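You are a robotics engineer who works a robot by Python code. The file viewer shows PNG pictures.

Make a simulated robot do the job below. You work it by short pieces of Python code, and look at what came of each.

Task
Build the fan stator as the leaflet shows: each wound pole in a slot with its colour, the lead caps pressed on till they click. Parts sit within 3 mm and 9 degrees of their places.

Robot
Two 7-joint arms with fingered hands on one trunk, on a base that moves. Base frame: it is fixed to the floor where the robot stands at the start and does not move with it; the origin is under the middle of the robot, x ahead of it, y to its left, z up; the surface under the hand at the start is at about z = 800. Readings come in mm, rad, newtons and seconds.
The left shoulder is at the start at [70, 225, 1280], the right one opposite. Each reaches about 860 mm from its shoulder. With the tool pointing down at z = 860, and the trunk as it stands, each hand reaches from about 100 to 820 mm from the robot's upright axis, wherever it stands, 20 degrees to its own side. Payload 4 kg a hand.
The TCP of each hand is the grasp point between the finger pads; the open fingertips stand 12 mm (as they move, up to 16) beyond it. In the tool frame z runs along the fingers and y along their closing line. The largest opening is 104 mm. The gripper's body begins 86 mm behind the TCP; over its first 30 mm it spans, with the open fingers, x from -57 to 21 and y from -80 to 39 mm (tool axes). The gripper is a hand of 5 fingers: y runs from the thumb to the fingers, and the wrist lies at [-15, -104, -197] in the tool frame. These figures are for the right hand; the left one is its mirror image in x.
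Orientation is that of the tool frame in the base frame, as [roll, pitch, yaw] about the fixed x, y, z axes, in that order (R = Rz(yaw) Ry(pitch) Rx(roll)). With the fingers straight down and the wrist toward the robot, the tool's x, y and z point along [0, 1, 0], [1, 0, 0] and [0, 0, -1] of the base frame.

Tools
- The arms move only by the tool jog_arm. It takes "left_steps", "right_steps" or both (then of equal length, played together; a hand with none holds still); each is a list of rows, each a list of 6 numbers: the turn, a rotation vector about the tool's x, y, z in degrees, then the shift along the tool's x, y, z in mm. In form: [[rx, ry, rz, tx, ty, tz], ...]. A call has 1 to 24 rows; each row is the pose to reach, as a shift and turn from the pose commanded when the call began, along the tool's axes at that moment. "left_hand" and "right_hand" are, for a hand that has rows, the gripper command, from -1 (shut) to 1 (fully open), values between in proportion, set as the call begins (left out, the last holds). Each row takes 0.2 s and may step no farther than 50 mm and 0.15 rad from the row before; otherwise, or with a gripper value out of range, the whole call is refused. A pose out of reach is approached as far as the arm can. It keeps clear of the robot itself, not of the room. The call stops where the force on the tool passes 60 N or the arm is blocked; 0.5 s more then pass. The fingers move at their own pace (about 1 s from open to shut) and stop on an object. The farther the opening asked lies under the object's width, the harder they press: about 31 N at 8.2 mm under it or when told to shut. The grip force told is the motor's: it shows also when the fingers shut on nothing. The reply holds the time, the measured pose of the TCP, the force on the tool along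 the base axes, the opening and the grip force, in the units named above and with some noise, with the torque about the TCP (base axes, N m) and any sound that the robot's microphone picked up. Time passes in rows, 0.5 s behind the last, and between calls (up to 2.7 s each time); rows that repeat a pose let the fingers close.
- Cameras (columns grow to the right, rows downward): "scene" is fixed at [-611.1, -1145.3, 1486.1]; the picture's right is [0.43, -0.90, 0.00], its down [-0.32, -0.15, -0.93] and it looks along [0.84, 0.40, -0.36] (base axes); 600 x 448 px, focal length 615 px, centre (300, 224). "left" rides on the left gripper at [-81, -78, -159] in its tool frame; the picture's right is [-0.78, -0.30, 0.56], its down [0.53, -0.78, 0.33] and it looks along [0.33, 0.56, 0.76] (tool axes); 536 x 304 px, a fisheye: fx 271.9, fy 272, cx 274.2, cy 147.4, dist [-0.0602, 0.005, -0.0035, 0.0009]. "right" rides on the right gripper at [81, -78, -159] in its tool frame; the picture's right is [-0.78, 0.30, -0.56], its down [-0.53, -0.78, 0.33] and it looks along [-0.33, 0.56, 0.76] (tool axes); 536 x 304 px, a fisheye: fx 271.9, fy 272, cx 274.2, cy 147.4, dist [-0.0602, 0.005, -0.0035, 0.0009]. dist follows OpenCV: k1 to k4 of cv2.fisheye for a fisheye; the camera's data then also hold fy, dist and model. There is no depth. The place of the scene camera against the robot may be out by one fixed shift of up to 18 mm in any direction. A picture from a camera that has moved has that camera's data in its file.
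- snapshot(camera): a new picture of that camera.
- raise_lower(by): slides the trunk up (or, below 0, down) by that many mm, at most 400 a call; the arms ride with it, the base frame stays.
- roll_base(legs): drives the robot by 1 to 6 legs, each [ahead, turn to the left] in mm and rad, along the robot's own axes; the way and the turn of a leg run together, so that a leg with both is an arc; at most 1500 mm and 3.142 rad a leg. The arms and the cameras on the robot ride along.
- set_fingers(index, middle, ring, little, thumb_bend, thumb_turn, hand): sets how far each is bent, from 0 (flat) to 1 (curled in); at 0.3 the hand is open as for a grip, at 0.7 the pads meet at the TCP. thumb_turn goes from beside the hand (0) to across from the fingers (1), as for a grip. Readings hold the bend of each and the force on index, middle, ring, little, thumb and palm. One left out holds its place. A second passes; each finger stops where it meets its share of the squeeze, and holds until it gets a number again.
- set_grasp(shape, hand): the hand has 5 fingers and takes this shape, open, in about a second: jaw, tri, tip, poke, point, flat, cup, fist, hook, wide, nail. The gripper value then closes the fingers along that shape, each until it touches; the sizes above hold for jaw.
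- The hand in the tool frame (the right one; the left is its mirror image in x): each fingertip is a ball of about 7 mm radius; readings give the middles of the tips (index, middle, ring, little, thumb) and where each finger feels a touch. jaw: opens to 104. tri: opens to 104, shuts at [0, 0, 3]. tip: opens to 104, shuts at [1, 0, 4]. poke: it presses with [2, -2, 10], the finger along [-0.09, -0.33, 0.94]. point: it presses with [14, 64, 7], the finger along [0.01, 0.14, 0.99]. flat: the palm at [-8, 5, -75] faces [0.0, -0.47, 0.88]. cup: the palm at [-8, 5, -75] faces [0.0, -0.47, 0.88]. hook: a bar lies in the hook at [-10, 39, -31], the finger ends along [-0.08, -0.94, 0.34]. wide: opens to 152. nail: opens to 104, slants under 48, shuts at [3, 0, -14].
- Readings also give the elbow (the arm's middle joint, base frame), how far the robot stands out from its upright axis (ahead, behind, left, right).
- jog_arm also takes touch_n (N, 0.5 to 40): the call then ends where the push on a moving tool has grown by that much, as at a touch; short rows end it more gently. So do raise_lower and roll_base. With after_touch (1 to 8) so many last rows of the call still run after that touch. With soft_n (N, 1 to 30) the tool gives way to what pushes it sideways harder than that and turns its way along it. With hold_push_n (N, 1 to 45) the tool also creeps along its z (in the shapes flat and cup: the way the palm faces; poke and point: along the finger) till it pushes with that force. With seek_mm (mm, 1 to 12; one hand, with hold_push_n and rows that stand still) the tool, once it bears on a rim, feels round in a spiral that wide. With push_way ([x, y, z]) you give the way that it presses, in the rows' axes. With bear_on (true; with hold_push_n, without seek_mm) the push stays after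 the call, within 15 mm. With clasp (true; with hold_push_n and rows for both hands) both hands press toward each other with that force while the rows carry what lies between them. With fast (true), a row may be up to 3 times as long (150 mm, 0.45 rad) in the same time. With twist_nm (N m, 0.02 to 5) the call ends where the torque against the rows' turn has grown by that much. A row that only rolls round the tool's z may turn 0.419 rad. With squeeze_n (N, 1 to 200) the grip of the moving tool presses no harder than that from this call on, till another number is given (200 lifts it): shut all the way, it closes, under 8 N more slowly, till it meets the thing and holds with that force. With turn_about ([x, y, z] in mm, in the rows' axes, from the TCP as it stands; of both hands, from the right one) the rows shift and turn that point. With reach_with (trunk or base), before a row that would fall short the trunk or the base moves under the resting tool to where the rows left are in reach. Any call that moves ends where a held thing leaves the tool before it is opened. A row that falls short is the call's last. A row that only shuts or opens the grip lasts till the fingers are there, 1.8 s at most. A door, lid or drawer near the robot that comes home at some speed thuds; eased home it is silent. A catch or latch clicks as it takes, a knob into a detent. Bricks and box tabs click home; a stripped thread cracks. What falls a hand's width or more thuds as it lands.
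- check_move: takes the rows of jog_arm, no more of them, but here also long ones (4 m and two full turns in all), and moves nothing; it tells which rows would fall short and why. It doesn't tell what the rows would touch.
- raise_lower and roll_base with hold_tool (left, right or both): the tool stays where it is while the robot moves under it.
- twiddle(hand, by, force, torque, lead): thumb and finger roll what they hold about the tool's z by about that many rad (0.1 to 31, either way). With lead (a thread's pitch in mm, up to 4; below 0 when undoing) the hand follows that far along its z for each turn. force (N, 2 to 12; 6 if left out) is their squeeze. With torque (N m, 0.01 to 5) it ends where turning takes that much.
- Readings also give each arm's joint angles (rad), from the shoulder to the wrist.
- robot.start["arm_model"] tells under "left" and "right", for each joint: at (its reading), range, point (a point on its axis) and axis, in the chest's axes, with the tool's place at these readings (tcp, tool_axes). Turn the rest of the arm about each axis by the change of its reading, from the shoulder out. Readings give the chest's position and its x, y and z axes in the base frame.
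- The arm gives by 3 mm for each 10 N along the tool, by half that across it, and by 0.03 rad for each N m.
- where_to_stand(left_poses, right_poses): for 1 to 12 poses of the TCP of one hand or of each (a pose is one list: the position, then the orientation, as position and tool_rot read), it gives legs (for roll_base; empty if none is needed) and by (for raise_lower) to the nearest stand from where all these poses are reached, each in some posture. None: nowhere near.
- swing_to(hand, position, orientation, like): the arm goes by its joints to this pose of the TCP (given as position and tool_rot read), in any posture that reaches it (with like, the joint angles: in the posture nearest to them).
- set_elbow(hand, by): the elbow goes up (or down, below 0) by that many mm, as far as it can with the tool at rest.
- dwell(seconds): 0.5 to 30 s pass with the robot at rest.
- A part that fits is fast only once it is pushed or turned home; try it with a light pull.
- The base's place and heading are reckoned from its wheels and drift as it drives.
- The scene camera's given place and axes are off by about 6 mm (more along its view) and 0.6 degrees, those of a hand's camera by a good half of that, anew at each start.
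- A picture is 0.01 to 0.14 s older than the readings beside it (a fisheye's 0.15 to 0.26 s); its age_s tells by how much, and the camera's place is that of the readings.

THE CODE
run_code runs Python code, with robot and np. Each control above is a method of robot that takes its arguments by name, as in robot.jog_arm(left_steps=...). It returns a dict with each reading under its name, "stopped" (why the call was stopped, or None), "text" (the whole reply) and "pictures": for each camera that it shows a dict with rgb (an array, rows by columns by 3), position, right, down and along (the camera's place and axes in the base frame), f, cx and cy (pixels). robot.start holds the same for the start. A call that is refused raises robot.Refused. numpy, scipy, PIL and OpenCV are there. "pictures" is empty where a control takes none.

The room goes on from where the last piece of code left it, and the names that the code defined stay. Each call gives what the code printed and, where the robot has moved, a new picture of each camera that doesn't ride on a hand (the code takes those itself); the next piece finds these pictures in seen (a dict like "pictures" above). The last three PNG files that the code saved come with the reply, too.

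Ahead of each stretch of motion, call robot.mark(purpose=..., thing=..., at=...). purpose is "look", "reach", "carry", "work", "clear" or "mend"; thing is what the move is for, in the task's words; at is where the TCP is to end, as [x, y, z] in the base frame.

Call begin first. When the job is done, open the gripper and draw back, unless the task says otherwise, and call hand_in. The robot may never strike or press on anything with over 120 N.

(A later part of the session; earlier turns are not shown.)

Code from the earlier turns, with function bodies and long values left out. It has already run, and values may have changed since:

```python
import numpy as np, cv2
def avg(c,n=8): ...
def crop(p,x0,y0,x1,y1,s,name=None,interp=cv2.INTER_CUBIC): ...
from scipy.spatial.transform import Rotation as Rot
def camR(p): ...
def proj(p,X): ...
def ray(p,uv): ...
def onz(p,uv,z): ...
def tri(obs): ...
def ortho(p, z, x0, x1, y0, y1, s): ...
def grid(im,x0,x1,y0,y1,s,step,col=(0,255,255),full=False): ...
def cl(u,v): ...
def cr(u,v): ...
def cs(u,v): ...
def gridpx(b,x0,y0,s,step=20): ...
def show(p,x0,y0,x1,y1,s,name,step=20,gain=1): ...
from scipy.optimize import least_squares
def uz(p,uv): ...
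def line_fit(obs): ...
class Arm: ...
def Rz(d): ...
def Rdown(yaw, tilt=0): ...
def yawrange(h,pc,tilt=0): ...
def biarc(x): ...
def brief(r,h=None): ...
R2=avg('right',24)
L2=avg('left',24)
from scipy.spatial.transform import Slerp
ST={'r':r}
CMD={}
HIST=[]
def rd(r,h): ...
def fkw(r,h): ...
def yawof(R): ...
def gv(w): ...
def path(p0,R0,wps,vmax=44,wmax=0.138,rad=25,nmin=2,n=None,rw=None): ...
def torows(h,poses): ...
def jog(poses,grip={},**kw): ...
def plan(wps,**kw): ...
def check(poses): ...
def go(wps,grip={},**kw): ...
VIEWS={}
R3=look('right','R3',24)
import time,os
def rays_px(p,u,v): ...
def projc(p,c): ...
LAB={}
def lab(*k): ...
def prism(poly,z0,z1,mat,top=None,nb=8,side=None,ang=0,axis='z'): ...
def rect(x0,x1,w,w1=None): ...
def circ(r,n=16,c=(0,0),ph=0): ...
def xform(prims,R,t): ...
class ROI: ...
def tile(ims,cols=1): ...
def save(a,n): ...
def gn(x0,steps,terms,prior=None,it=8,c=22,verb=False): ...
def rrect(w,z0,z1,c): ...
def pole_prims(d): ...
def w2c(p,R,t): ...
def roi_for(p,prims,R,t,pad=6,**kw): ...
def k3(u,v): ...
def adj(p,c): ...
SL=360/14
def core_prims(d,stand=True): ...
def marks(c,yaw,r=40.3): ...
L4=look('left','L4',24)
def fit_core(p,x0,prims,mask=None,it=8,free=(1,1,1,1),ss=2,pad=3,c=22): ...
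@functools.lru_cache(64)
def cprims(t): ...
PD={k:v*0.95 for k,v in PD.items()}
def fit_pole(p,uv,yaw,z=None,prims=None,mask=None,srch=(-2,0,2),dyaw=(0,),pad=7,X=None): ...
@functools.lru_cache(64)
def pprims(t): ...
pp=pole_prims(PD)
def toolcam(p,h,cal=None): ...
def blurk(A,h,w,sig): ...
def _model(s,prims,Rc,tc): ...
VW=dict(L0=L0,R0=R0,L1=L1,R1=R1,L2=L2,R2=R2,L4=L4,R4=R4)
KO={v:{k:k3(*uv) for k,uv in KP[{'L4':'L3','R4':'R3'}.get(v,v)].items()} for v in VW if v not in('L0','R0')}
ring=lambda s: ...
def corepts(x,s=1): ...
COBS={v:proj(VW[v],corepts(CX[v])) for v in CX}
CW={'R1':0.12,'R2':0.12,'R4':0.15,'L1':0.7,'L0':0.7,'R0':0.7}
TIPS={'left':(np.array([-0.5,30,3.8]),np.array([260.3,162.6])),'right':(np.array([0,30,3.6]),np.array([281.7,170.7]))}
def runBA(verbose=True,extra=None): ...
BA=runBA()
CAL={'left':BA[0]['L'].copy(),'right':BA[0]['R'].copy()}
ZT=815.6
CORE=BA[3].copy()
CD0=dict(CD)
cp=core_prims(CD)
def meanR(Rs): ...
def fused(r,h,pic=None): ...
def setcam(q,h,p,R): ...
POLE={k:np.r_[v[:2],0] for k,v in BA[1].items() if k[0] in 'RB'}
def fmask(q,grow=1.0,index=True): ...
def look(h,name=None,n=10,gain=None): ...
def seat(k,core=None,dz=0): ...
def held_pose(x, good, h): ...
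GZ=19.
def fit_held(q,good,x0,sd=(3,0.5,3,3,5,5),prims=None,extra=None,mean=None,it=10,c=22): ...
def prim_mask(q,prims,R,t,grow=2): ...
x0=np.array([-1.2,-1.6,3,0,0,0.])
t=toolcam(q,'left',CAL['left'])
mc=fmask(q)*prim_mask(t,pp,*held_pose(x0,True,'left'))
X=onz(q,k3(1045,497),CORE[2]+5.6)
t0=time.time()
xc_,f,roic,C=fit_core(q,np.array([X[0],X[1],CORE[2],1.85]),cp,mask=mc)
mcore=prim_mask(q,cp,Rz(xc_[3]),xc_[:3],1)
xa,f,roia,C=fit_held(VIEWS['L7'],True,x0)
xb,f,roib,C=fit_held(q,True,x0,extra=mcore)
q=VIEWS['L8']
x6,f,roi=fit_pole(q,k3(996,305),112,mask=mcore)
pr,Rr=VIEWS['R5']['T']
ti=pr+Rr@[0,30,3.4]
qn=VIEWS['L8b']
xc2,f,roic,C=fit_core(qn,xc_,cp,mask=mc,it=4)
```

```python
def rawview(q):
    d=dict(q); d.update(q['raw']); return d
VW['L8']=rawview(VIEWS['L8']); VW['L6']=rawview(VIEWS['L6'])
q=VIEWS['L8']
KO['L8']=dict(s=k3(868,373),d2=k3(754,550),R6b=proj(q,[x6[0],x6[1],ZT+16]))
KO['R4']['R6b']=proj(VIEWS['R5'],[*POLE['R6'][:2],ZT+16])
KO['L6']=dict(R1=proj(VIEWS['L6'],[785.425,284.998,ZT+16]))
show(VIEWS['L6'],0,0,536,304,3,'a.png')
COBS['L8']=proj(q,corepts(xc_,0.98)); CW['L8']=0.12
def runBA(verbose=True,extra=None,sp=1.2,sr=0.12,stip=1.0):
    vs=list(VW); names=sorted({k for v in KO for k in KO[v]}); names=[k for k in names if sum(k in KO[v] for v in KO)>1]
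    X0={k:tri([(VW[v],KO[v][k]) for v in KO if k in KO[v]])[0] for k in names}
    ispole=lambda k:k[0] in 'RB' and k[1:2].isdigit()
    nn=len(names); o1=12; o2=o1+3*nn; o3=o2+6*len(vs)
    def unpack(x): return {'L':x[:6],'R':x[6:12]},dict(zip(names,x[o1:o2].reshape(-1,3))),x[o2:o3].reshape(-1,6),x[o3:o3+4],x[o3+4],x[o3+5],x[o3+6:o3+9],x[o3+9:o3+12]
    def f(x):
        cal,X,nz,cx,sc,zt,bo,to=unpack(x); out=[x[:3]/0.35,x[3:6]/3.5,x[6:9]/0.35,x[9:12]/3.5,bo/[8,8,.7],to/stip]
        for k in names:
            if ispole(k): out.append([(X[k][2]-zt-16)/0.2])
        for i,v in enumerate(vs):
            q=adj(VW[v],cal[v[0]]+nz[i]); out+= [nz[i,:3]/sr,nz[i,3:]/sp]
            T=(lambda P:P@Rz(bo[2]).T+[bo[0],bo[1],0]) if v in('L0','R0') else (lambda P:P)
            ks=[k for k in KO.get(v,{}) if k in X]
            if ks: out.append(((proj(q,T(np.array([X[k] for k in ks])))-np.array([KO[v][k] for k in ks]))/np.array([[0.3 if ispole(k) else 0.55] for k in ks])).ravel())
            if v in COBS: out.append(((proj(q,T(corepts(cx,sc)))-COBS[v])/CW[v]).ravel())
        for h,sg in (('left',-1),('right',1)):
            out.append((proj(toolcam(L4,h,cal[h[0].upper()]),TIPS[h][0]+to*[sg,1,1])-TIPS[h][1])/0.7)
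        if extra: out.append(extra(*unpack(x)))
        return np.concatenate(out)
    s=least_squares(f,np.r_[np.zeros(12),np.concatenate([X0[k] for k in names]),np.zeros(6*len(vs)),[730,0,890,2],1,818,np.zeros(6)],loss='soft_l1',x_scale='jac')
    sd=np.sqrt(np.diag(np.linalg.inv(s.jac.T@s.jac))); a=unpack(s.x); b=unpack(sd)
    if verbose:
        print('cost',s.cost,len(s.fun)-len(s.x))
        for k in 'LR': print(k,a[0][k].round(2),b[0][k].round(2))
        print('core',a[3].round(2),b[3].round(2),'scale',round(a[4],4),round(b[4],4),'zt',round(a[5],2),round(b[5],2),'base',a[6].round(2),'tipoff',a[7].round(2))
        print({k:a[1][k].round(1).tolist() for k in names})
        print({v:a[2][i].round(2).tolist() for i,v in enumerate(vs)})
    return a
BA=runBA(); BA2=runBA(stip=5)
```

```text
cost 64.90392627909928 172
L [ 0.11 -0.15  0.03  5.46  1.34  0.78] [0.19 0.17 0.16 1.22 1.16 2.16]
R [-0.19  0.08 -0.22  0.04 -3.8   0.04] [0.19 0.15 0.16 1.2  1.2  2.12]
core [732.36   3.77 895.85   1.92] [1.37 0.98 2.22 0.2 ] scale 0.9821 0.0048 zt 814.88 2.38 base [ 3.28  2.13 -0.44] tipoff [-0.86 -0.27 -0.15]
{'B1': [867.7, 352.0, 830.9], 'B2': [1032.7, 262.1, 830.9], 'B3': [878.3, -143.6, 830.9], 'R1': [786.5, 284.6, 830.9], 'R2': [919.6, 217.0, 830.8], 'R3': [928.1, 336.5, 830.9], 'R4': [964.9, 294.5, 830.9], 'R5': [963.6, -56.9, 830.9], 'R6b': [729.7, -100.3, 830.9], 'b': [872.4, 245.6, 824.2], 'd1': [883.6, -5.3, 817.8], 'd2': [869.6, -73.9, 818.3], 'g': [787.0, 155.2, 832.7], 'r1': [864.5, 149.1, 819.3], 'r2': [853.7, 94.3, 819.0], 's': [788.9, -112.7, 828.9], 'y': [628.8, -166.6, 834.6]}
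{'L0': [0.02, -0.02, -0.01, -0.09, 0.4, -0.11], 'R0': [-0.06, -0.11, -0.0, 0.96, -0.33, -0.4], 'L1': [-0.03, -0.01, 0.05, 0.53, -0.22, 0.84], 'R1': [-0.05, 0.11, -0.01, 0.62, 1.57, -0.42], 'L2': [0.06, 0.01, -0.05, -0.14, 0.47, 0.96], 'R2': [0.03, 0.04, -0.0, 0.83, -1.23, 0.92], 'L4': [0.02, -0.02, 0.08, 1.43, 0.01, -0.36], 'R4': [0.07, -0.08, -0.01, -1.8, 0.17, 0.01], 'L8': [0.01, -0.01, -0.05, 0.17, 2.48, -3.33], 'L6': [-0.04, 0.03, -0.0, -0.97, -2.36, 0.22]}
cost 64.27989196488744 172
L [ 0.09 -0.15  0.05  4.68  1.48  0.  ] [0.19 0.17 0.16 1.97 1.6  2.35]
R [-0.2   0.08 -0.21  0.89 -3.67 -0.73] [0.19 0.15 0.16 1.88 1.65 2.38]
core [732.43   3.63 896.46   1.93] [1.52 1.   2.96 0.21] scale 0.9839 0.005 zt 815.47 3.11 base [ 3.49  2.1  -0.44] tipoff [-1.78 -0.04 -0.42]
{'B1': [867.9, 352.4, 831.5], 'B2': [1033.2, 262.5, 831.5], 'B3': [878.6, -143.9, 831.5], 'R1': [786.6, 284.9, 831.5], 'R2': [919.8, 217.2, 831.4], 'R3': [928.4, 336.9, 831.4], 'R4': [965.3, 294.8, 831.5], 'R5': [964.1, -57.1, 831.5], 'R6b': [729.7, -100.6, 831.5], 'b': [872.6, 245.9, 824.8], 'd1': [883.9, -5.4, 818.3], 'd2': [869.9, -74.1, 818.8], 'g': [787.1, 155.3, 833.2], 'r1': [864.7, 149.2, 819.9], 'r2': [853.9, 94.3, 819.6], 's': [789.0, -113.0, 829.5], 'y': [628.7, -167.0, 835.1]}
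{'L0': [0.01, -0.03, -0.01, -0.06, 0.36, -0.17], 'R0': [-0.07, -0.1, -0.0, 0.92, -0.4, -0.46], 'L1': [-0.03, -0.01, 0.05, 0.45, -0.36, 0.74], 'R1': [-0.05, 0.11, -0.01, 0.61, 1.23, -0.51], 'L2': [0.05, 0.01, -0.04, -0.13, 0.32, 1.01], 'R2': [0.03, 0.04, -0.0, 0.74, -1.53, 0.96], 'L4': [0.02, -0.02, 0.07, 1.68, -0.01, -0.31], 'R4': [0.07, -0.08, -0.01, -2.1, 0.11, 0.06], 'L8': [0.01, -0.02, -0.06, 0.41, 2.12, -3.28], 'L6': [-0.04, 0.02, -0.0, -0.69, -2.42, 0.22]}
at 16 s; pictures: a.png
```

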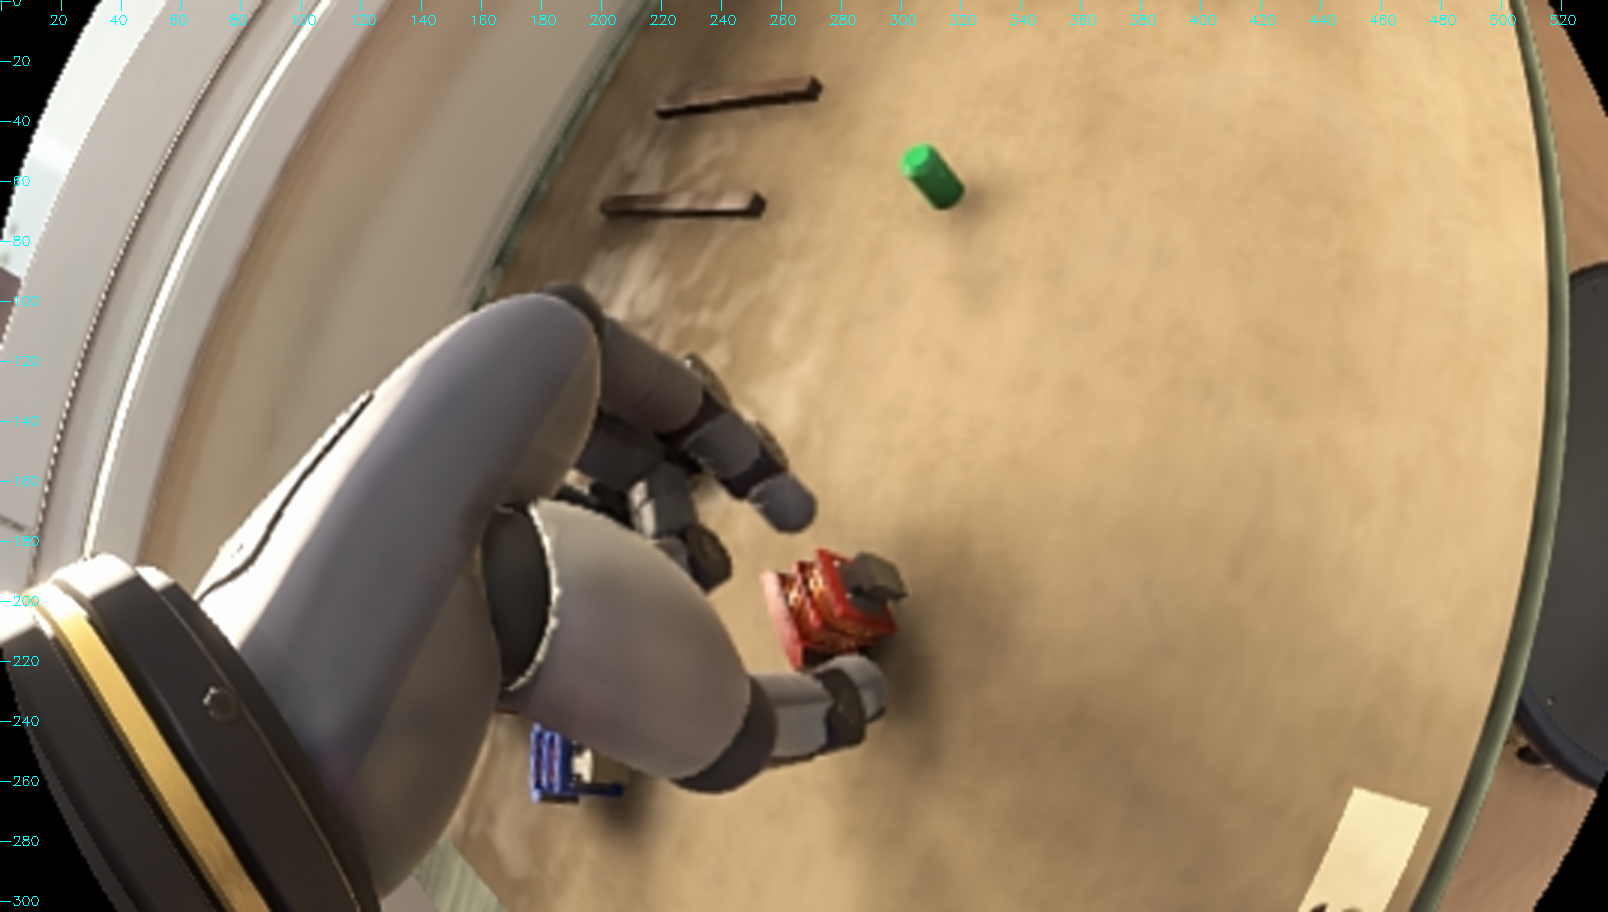

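```python
CAL={'left':BA[0]['L'].copy(),'right':BA[0]['R'].copy()}
def rrect2(w,z0,z1,c):
    pts=[]
    for cx,cz,a0 in ((w/2-c,z0+c,-90),(w/2-c,z1-c,0),(-w/2+c,z1-c,90),(-w/2+c,z0+c,180)):
        for a in (0,30,60,90): pts.append((cx+c*np.cos(np.radians(a0+a)),cz+c*np.sin(np.radians(a0+a))))
    return pts
def pole_prims(d):
    P=[]
    for i,x in enumerate((0,(d['Lc']-d['ft'])/2,d['Lc']-d['ft'])):
        P.append(prism(rrect(d['W'],0,d['H'],max(0.05,d['fc'])),x,x+d['ft'],('fl',i),nb=4,axis='x',top='flo'))
    for i in (0,1): P.append(prism(rrect2(d['cw'],d['cz'],d['H']-d['cz'],np.clip(d['ch'],0.5,7.5)),0.5+i*(d['Lc']/2-.5),d['Lc']/2+i*(d['Lc']/2-.5),('cu',i),axis='x',nb=12))
    a=d['s1']-d['se']; ts=np.linspace(-1,1,7); b=max(0.02,d['si'])
    sh=[(d['s1']-a*t*t,t*d['sw']/2) for t in ts]+[(d['s0']+b*t*t,t*d['sw']/2) for t in (1,0.5,-0.5,-1)]
    P.append(prism(sh,d['sz0'],d['sz1'],'shoe')); P.append(prism(sh,d['sz1'],d['cz1'],'cap'))
    P.append(prism(rect(d['t0'],d['t1'],d['tw']),d['tz0'],d['tz1'],'tail',nb=4)); P.append(prism(rect(d['t1'],0,d['nw']),d['tz0'],d['tz1'],'neck',top='tail',nb=4))
    P.append(prism(rect(-d['pt'],d['s0']+.3,d['pw']),d['pz0'],d['pz1'],'root',nb=4))
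    return xform(P,np.eye(3),np.array([-d['Lc']/2,0,0]))
PD.update(ft=1.6,fc=0.5,W=18.,si=0.5,pz0=4.5,pz1=21.,pw=13.,tz0=4.,tz1=20.3,sz0=4.,sz1=19.,cz1=22.,ch=4.5,H=25.6)
pp=pole_prims(PD); pkeys=list(PD); nk=len(pkeys); pprims.cache_clear()
terms=[]; x0=[PD[k] for k in pkeys]; st=[.25]*nk; pri=[]
for nm,X,yaw in [('L5',(789.2,283.9),36.8),('L6',(785.4,285.0),37.2),('R5',POLE['R6'][:2],112.5),('L8',x6[:2],113)]:
    p=VIEWS[nm]; m=fmask(p)*(mcore if nm=='L8' else 1); roi=roi_for(p,pp,Rz(yaw),[*X,ZT],pad=5,mask=m,ss=4); o=len(x0); x0+=[*X,ZT,yaw]; st+=[.25,.25,.5,1]; pri.append((o+2,ZT,1.5))
    terms.append((roi,lambda x,p=p,o=o:(pprims(tuple(x[:nk])),*w2c(p,Rz(x[o+3]),x[o:o+3])),list(range(nk))+list(range(o,o+4))))
for nm,p,X,yaw in [('R3',R3,(681.1,-116.8),107.5),('R2',R2,(665.7,-117.8),107.5),('L2',L2,(872.35,354.9),14.8)]:
    roi=roi_for(p,pp,Rz(yaw),[*X,818],pad=5,ss=4); o=len(x0); x0+=[*X,818,yaw]; st+=[.25,.25,.5,1]; pri.append((o+2,815 if nm!='L2' else 818,2))
    terms.append((roi,lambda x,p=p,o=o:(pprims(tuple(x[:nk])),*w2c(p,Rz(x[o+3]),x[o:o+3])),list(range(nk))+list(range(o,o+4))))
tl=toolcam(VIEWS['L8'],'left',CAL['left'])
for roi,xh in ((roia,[0.3,-1.4,3.8,0,1,3.4]),(roib,[.46,-1.46,3.9,0,-2,1])):
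    o=len(x0); x0+=xh; st+=[.25,.25,.3,1,1,1]; pri+=[(o+1,-1.5,0.5),(o+3,0,2)]; tt=roi.p
    terms.append((roi,lambda x,o=o,tt=tt:(pprims(tuple(x[:nk])),*w2c(tt,*held_pose(x[o:o+6],True,'left'))),list(range(nk))+list(range(o,o+6))))
xi=np.array(x0); t0=time.time()
x,f,C=gn(x0,st,terms,prior=lambda x:np.r_[(x[:nk]-xi[:nk])/0.4,[4*(x[i]-m)/s for i,m,s in pri]],it=10,verb=True,c=15); print(time.time()-t0)
print({k:round(float(v),2) for k,v in zip(pkeys,x)},x[nk:].round(2))
PD.update(dict(zip(pkeys,x))); pp=pole_prims(PD); xp=x.copy()
save(tile([t[0].view(7) for t in terms[:3]]),'a.png'); save(tile([t[0].view(7) for t in terms[3:7]]),'b.png'); save(tile([t[0].view(7) for t in terms[7:]]),'c.png')
```

```text
0 16538.5 1
1 15781.3 2
2 15391.7 2
3 15062.0 1
4 14452.2 2
5 14605.0 0
45.06562089920044
{'H': 25.94, 'W': 17.65, 'ft': 1.86, 'Lc': 14.57, 'cw': 16.35, 'cz': 1.64, 'ch': 4.87, 's0': 15.0, 's1': 20.86, 'se': 19.78, 'sw': 26.35, 'sz0': 3.42, 'sz1': 19.05, 'cz1': 21.66, 't0': -8.12, 't1': -4.68, 'tw': 8.89, 'nw': 5.05, 'tz0': 4.7, 'tz1': 20.72, 'pw': 15.01, 'pt': 0.86, 'fc': 1.27, 'si': 2.33, 'pz0': 2.7, 'pz1': 21.14} [ 7.8865e+02  2.8405e+02  8.1565e+02  3.6340e+01  7.8583e+02  2.8477e+02
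  8.1418e+02  3.5170e+01  7.3141e+02 -1.0051e+02  8.1578e+02  1.1201e+02
  7.3145e+02 -1.0504e+02  8.1690e+02  1.1226e+02  6.8170e+02 -1.1727e+02
  8.1605e+02  1.0747e+02  6.6564e+02 -1.1847e+02  8.1462e+02  1.0785e+02
  8.7221e+02  3.5466e+02  8.1793e+02  1.5720e+01  2.5000e-01 -1.5600e+00
  3.0200e+00  9.2000e-01 -1.4600e+00  5.8200e+00  2.0000e-02 -1.5000e+00
  3.4200e+00  1.6900e+00 -2.2100e+00  2.1700e+00]
at 16 s; pictures: a.png, b.png, c.png
```

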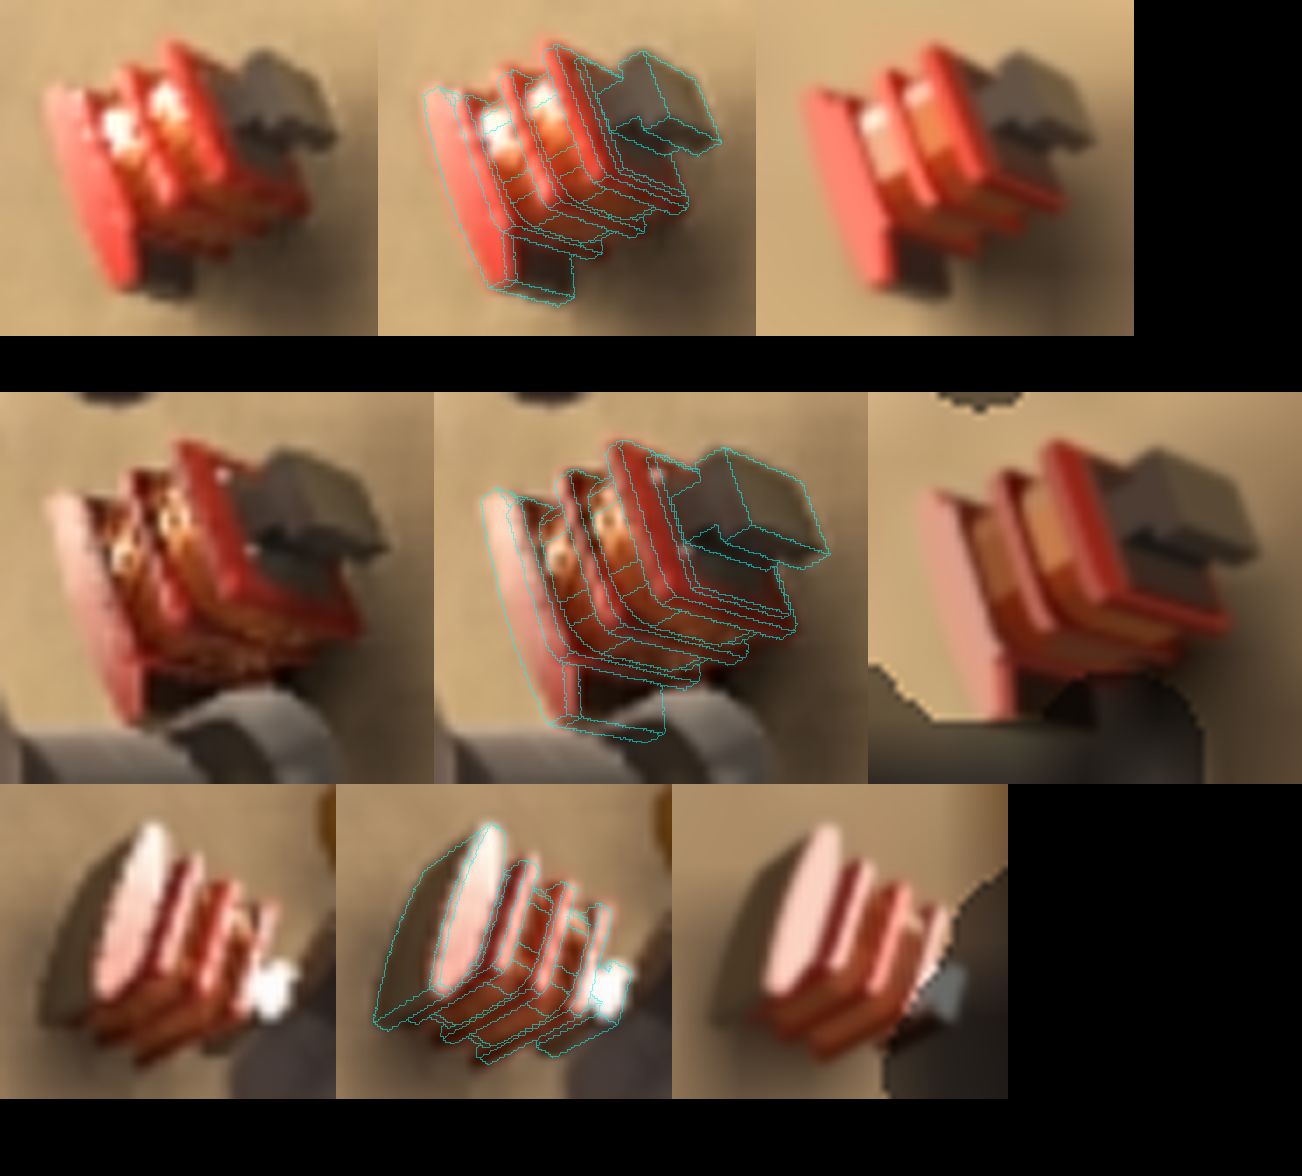

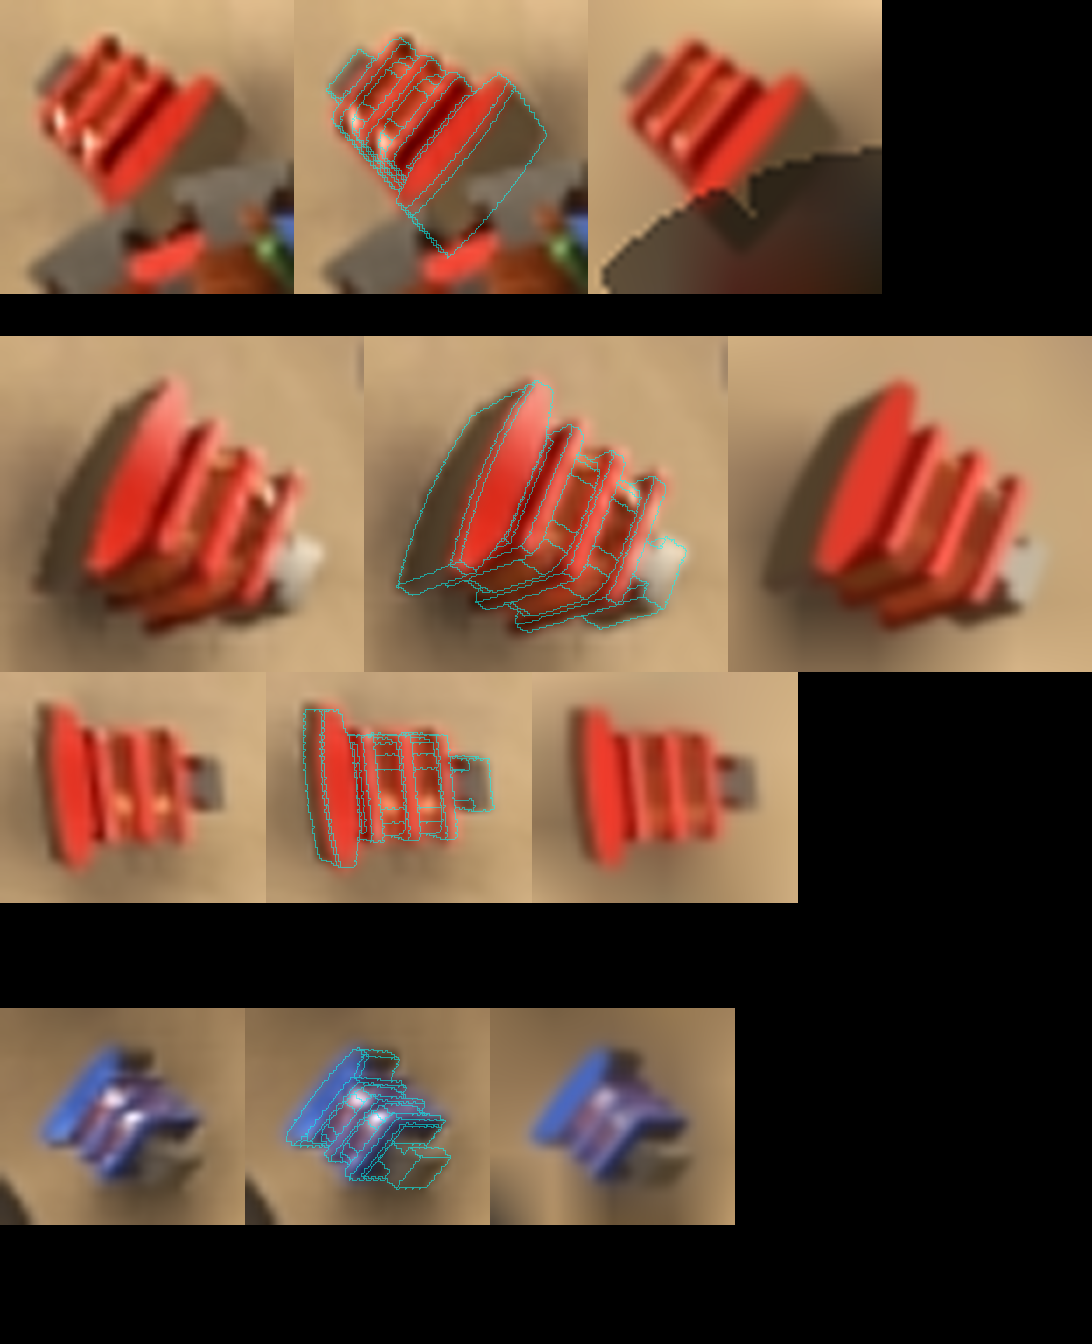

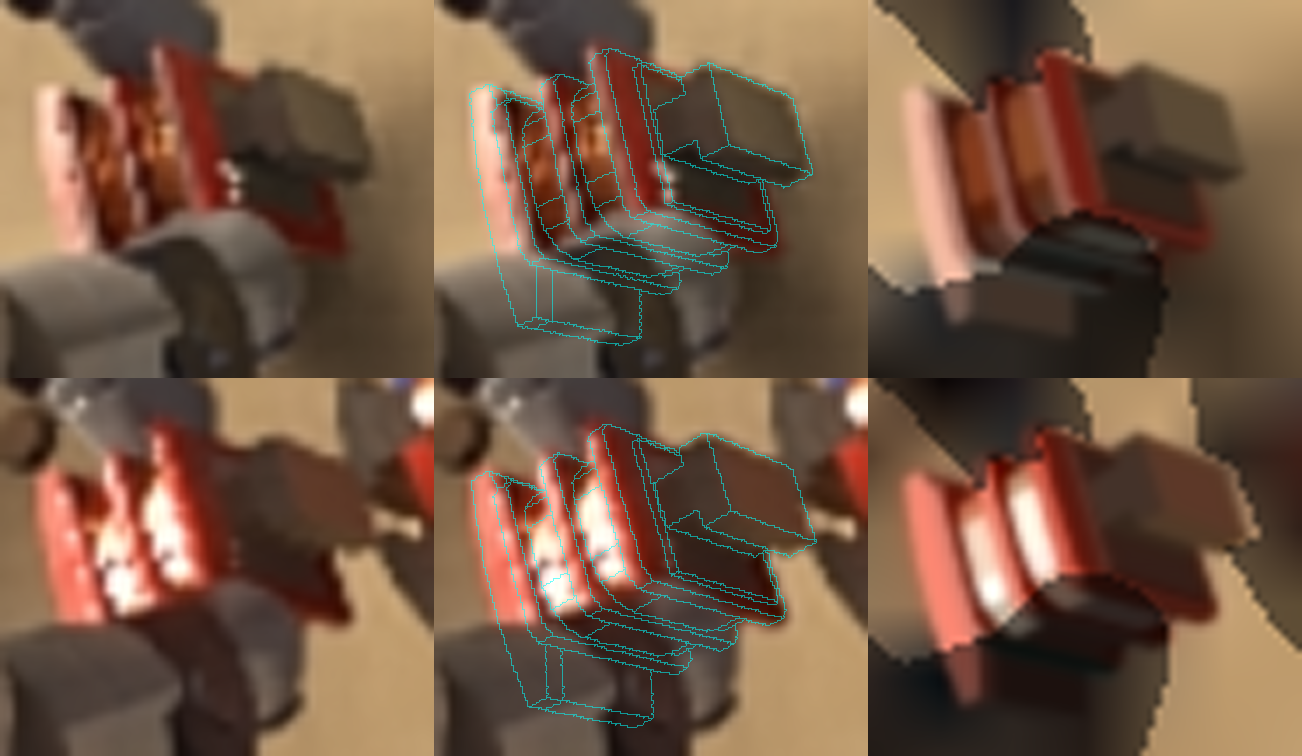

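```python
np.set_printoptions(suppress=True,linewidth=170)
CD={k:v*0.982 for k,v in CD0.items()}; CD['sH']=64; cp=core_prims(CD)
TAIL=np.array([(PD['t0']+PD['t1'])/2-PD['Lc']/2,0,PD['tz0']]); RH=(CD['h0']+CD['h1'])/2; print(TAIL,RH)
PLACED={}
def placed_prims(sk=None):
    P=[]
    for k in PLACED:
        a=Rz(k*SL); t=a@(np.array([RH,0,-CD['T']])-TAIL)
        inv={v:kk for kk,v in LAB.items()}
        P+=[(N,d,np.array([lab('P',k,inv[l]) for l in L]),Vx) for N,d,L,Vx in xform(pp,a,t)]
    return P
def placed_mask(q,c,grow=1):
    m=np.ones(q['rgb'].shape[:2],np.uint8)
    for k in PLACED:
        a=Rz(c[3]+k*SL); m*=prim_mask(q,pp,a,c[:3]+a@(np.array([RH,0,-CD['T']+PLACED[k]])-TAIL),grow)
    return m
def core_init(q,c,mask,rng=9,step=3):
    roi=roi_for(q,cp[:-2],Rz(c[3]),c[:3],pad=12,mask=mask,ss=1,bg=24); best=None
    for dx in np.arange(-rng,rng+1,step):
        for dy in np.arange(-rng,rng+1,step):
            x=np.array(c,float)+[dx,dy,0,0]; roi.W=roi.m.copy(); roi.model(cp,*w2c(q,Rz(x[3]),x[:3])); f=roi.reweight()
            if best is None or f<best[0]: best=(f,x)
    return best[1]
def relpose(T,xh,good,h,c,k):
    Rh,thd=held_pose(xh,good,h); Rw=T[1]@Rh; tw=T[0]+T[1]@thd; A=Rz(c[3]+k*SL)
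    return A.T@(tw+Rw@TAIL-c[:3])-[RH,0,0],Rot.from_matrix(A.T@Rw).as_rotvec(degrees=True)
def measure(h,good,k,xh,c,srch=0,name=None,sd=(3,0.4,3,1.5,4,4),ymid=None,out='a.png',q=None):
    q=q or look(h,name); t=toolcam(q,h,CAL[h]); tips=np.array(q['r'][h+'_fingertips'])
    base=fmask(q)*prim_mask(t,pp,*held_pose(xh,good,h))
    if srch: c=core_init(q,c,base*placed_mask(q,c,4),srch,3)
    c,f,rc,C=fit_core(q,np.array(c,float),cp,mask=base*placed_mask(q,c),it=6,c=18)
    ex=prim_mask(q,cp,Rz(c[3]),c[:3],1)*placed_mask(q,c)
    mean=np.array(xh,float); mean[1]=(tips[0,1]+tips[4,1])/2 if ymid is None else ymid; mean[3]=0
    xh,f2,rh,C=fit_held(q,good,np.array(xh,float),sd=sd,extra=ex,mean=mean,c=15)
    d,a=relpose(q['T'],xh,good,h,c,k)
    print('core',c.round(2),'held',xh.round(2),'tips',tips[0],tips[4],'\n   tail rad,tan,z',d.round(2),'angles',a.round(1))
    if out:
        v1=rc.view(3); v2=rh.view(7); save(tile([v1,v2]),out)
    return dict(q=q,c=c,xh=xh,d=d,a=a,h=h,good=good,k=k)
def toolfor(M,d,ang=(0,0,0),xh=None):
    c=M['c']; A=Rz(c[3]+M['k']*SL); Rh,thd=held_pose(M['xh'] if xh is None else xh,M['good'],M['h']); Rw=A@Rot.from_rotvec(np.radians(ang)).as_matrix()
    R=Rw@Rh.T; tw=c[:3]+A@(np.array([RH,0,0])+d)-Rw@TAIL
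    return tw-R@thd,R
M=measure('left',True,0,xp[-6:],xc_,out='b.png')
p,R=toolfor(M,np.array([0,0,4.])); print(CMD['left'][0],p)
robot.mark(purpose='carry',thing='red wound pole',at=p.round(1).tolist())
r=go({'left':[(p,R)]},vmax=10)
M=measure('left',True,0,M['xh'],M['c'],name='L9')
show(M['q'],240,150,340,240,10,'c.png',10)
```

```text
[-13.68407069   0.           4.70008998] 41.34363676960131
core [734.36  -1.16 895.48   1.98] held [ 0.63 -2.54  3.49  0.49 -2.63  2.7 ] tips [-1.6 11.7  4.4] [ -1.3 -14.9   2.7] 
   tail rad,tan,z [ 0.14  4.92 15.49] angles [ 0.4  2.8 -2.7]
[789.49845733   2.37105284 928.07056944] [788.77871974  -1.82264084 917.26225066]
L at [788.4  -0.  915.5] d [-0.4  1.8 -1.8] dfk [-0.8  1.9 -1.9] dR [ 0.09 -0.36 -0.05] F [0.5, -0.2, -0.4] w 12.8 g 20.0
  t 17.0 stop None chest z 1159.7 {'left_touch': [[-2.0, 9.2, 4.2], None, None, None, [-0.6, -10.7, 3.5]], "left joints allow a turn about the tool's z of": [2.618, -1.571]}
core [735.05  -0.56 893.62   0.46] held [ 1.33 -2.06  4.25  0.04 -2.34  1.97] tips [-1.6 11.7  4.4] [ -1.3 -14.9   2.7] 
   tail rad,tan,z [-0.    0.64  4.31] angles [-0.4 -0.5  2.2]
at 17 s; pictures: scene, b.png, a.png, c.png
```

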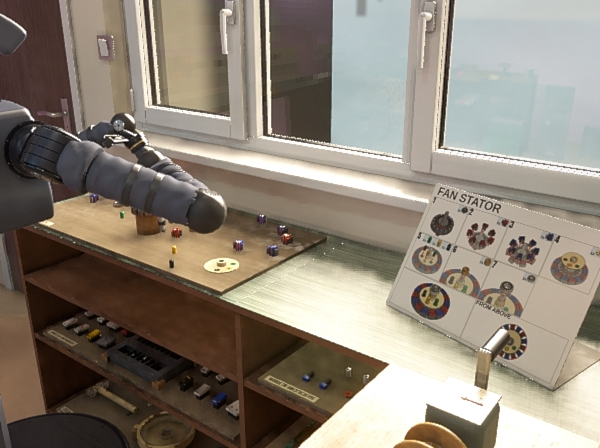

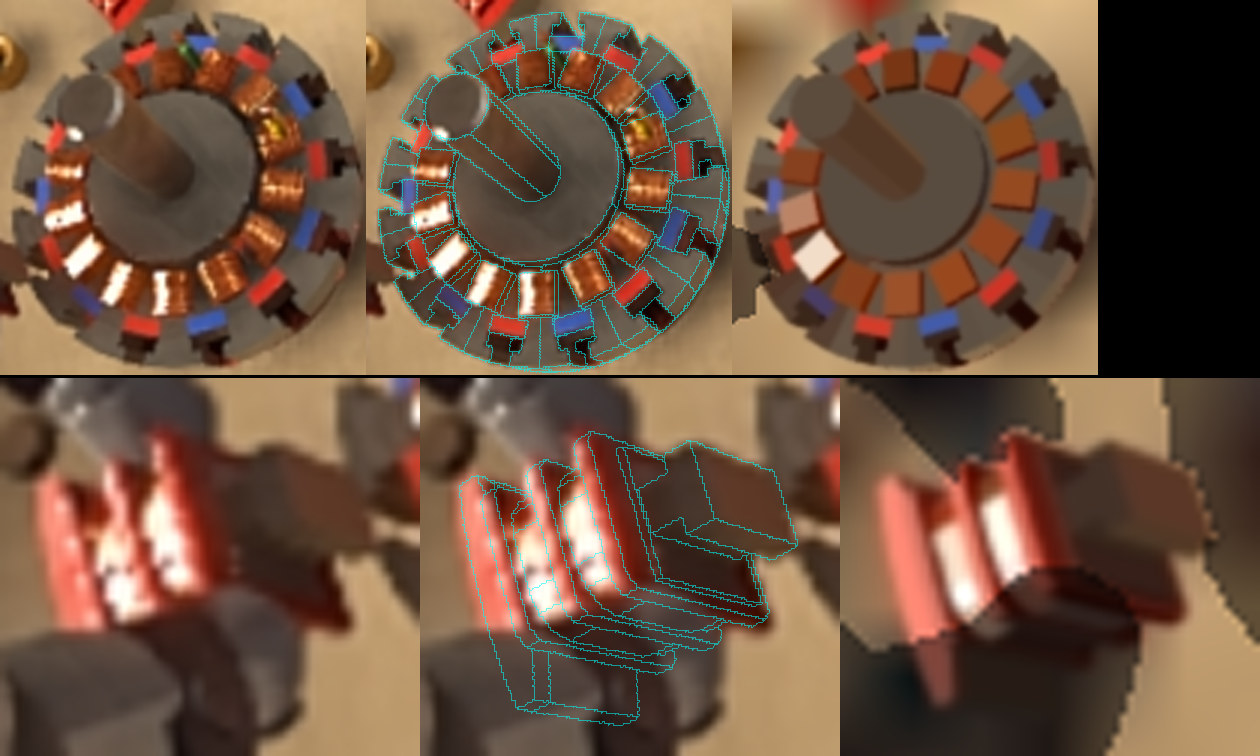

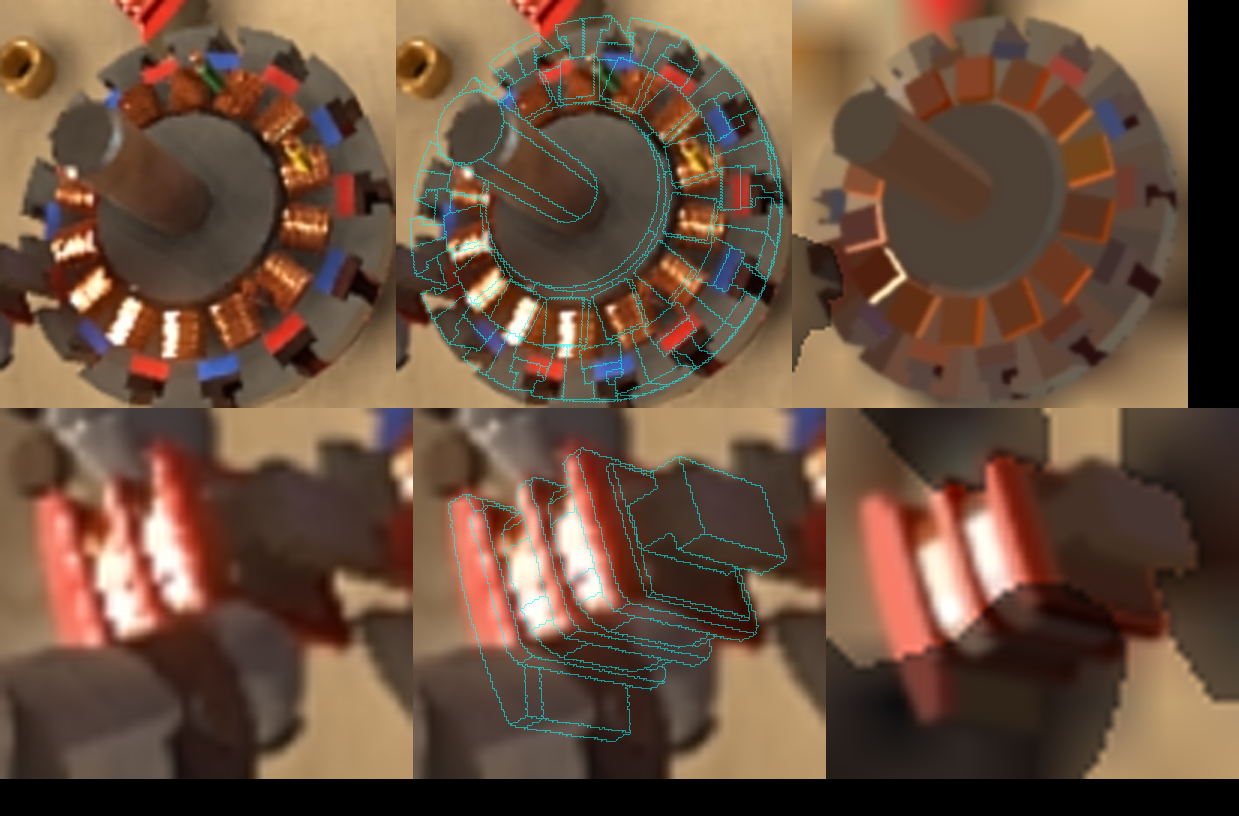

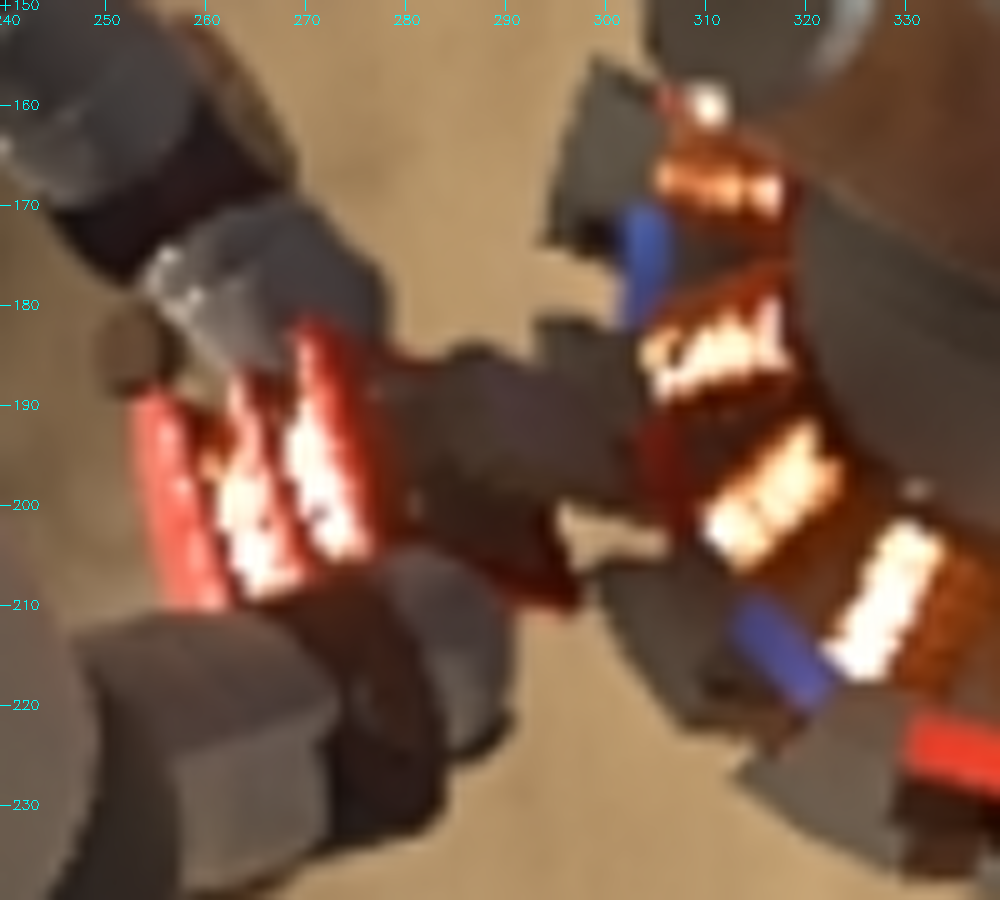

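```python
def gn(x0,steps,terms,prior=None,it=8,c=22,verb=False):
    x=np.array(x0,float); steps=np.array(steps,float); n=len(x); S=14.
    def sse(x): return sum(float(np.sum(roi.res(*fn(x))**2)) for roi,fn,_ in terms)/S**2+(np.sum(prior(x)**2) if prior else 0)
    def rew(x,cc):
        t=0
        for roi,fn,_ in terms: roi.model(*fn(x)); t+=roi.reweight(cc)*3/S**2
        return t+(np.sum(prior(x)**2) if prior else 0)
    for roi,_,_ in terms: roi.W=roi.m.copy()
    for k in range(it):
        cc=c*(2 if k<1 else 1); f=rew(x,cc); Hh=np.zeros((n,n)); g=np.zeros(n); f0=0
        for roi,fn,idx in terms:
            r0=roi.res(*fn(x))/S; f0+=float(r0@r0); idx=[i for i in idx if steps[i]>0]; J=[]
            for i in idx:
                e=np.zeros(n); e[i]=steps[i]; J.append((roi.res(*fn(x+e))-roi.res(*fn(x-e)))/(2*S*steps[i]))
            J=np.array(J,float); Hh[np.ix_(idx,idx)]+=J@J.T; g[idx]+=J@r0
        if prior:
            p0=prior(x); f0+=p0@p0; J=np.array([(prior(x+np.eye(n)[i]*1e-4)-p0)/1e-4*(steps[i]>0) for i in range(n)]); Hh+=J@J.T; g+=J@p0
        Hh+=np.diag(np.where(steps>0,1e-3/np.maximum(steps,1e-9)**2,1.0))
        dx=-np.linalg.solve(Hh,g); mx=np.max(np.abs(dx)/np.where(steps>0,steps,1))
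        if mx>6: dx*=6/mx
        best=(f0,0)
        for a in (1,2,4):
            ff=sse(x+a*dx)
            if ff<best[0]: best=(ff,a)
            else: break
        if best[1]==0 and sse(x+.4*dx)<f0: best=(0,.4)
        x=x+best[1]*dx
        if verb: print(k,round(f,1),best[1])
        if k>=1 and best[1]*mx<0.12: break
    f=rew(x,c)
    return x,f,np.linalg.inv(Hh)
def path(p0,R0,wps,vmax=44,wmax=0.138,rad=25,nmin=2,n=None,settle=True):
    ps=[np.array(p0,float)]+[np.array(w[0],float) for w in wps]; Rs=[R0]+[w[1] for w in wps]
    seg=[max(np.linalg.norm(ps[i+1]-ps[i])/vmax,np.linalg.norm(Rot.from_matrix(Rs[i].T@Rs[i+1]).as_rotvec())/wmax,1e-3) for i in range(len(wps))]
    T=np.r_[0,np.cumsum(seg)]; N=400; t=np.linspace(0,T[-1],N)
    Pp=np.stack([np.interp(t,T,np.array(ps)[:,k]) for k in range(3)],1); sl=Slerp(T,Rot.from_matrix(np.array(Rs)))
    if len(wps)>1:
        k=int(min(N//6,(rad/vmax)/T[-1]*N))
        if k>0:
            pad=np.vstack([2*Pp[0]-Pp[k:0:-1],Pp,2*Pp[-1]-Pp[-2:-k-2:-1]]); ker=np.ones(2*k+1)/(2*k+1)
            Pp=np.stack([np.convolve(pad[:,j],ker,'valid') for j in range(3)],1)
    if n is None: n=max(nmin,int(np.ceil(T[-1]+1.0)))+int(settle)
    w=np.ones(n)
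    if settle:
        w[-1]=0.015
        if n>=4: w[0]=0.55; w[-2]=0.44
    elif n>=3: w[0]=0.55; w[-1]=0.45
    s=np.cumsum(w)/w.sum()*T[-1]; s[-1]=T[-1]
    return [(np.array([np.interp(x,t,Pp[:,k]) for k in range(3)]),sl(min(x,T[-1])).as_matrix()) for x in s]
def core_init(q,c,mask,rng=4,step=2):
    roi=roi_for(q,cp[:-2],Rz(c[3]),c[:3],pad=6,mask=mask,ss=1,bg=30); best=None
    for dx in np.arange(-rng,rng+.1,step):
        for dy in np.arange(-rng,rng+.1,step):
            x=np.array(c,float)+[dx,dy,0,0]; roi.W=roi.m.copy(); roi.model(cp,*w2c(q,Rz(x[3]),x[:3])); f=roi.reweight(30)
            if best is None or f<best[0]: best=(f,x)
    return best[1]
YOFF={'left':0.,'right':0.}
def measure(h,good,k,xh,c,srch=4,name=None,sd=(3,0.12,3,1.0,4,4),ymid=None,out='a.png',q=None,refit=True):
    q=q or look(h,name); t=toolcam(q,h,CAL[h]); tips=np.array(q['r'][h+'_fingertips']); xh=np.array(xh,float)
    base=fmask(q)*prim_mask(t,pp,*held_pose(xh,good,h))
    if srch: c=core_init(q,c,base*placed_mask(q,c,3),srch,2)
    c,f,rc,C=fit_core(q,np.array(c,float),cp,mask=base*placed_mask(q,c),it=8,c=18)
    ex=prim_mask(q,cp,Rz(c[3]),c[:3],1)*placed_mask(q,c)
    mean=xh.copy(); mean[1]=(tips[0,1]+tips[4,1])/2+YOFF[h] if ymid is None else ymid; mean[3]=0
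    x2,f2,rh,C=fit_held(q,good,xh,sd=sd,extra=ex,mean=mean,c=15)
    if refit: xh=x2
    d,a=relpose(q['T'],xh,good,h,c,k)
    print('core',c.round(2),'held',x2.round(2),'tips',tips[0],tips[4],'\n   tail rad,tan,z',d.round(2),'angles',a.round(1))
    if out: save(tile([rc.view(3),rh.view(7)]),out)
    return dict(q=q,c=c,xh=xh,d=d,a=a,h=h,good=good,k=k,x2=x2)
q8=setcam(dict(VIEWS['L8']),'left',*VIEWS['L8']['T'])
M8=measure('left',True,0,xp[-6:],xc_,q=q8,out='b.png')
M=measure('left',True,0,M8['xh'],np.array([734,1,895.5,1.95]),q=VIEWS['L9'],refit=False)
```

```text
core [734.35  -1.16 895.44   2.  ] held [ 1.32 -1.69  4.78  0.47 -2.64  2.62] tips [-1.6 11.7  4.4] [ -1.3 -14.9   2.7] 
   tail rad,tan,z [ 0.84  4.03 14.24] angles [ 0.4  2.8 -2.6]
core [734.03   3.44 893.8    2.22] held [ 1.63 -1.68  4.92  0.19 -2.54  2.29] tips [-1.6 11.7  4.4] [ -1.3 -14.9   2.7] 
   tail rad,tan,z [ 0.82 -4.78  3.67] angles [ 0.  -0.2 -0.2]
at 17 s; pictures: b.png, a.png
```

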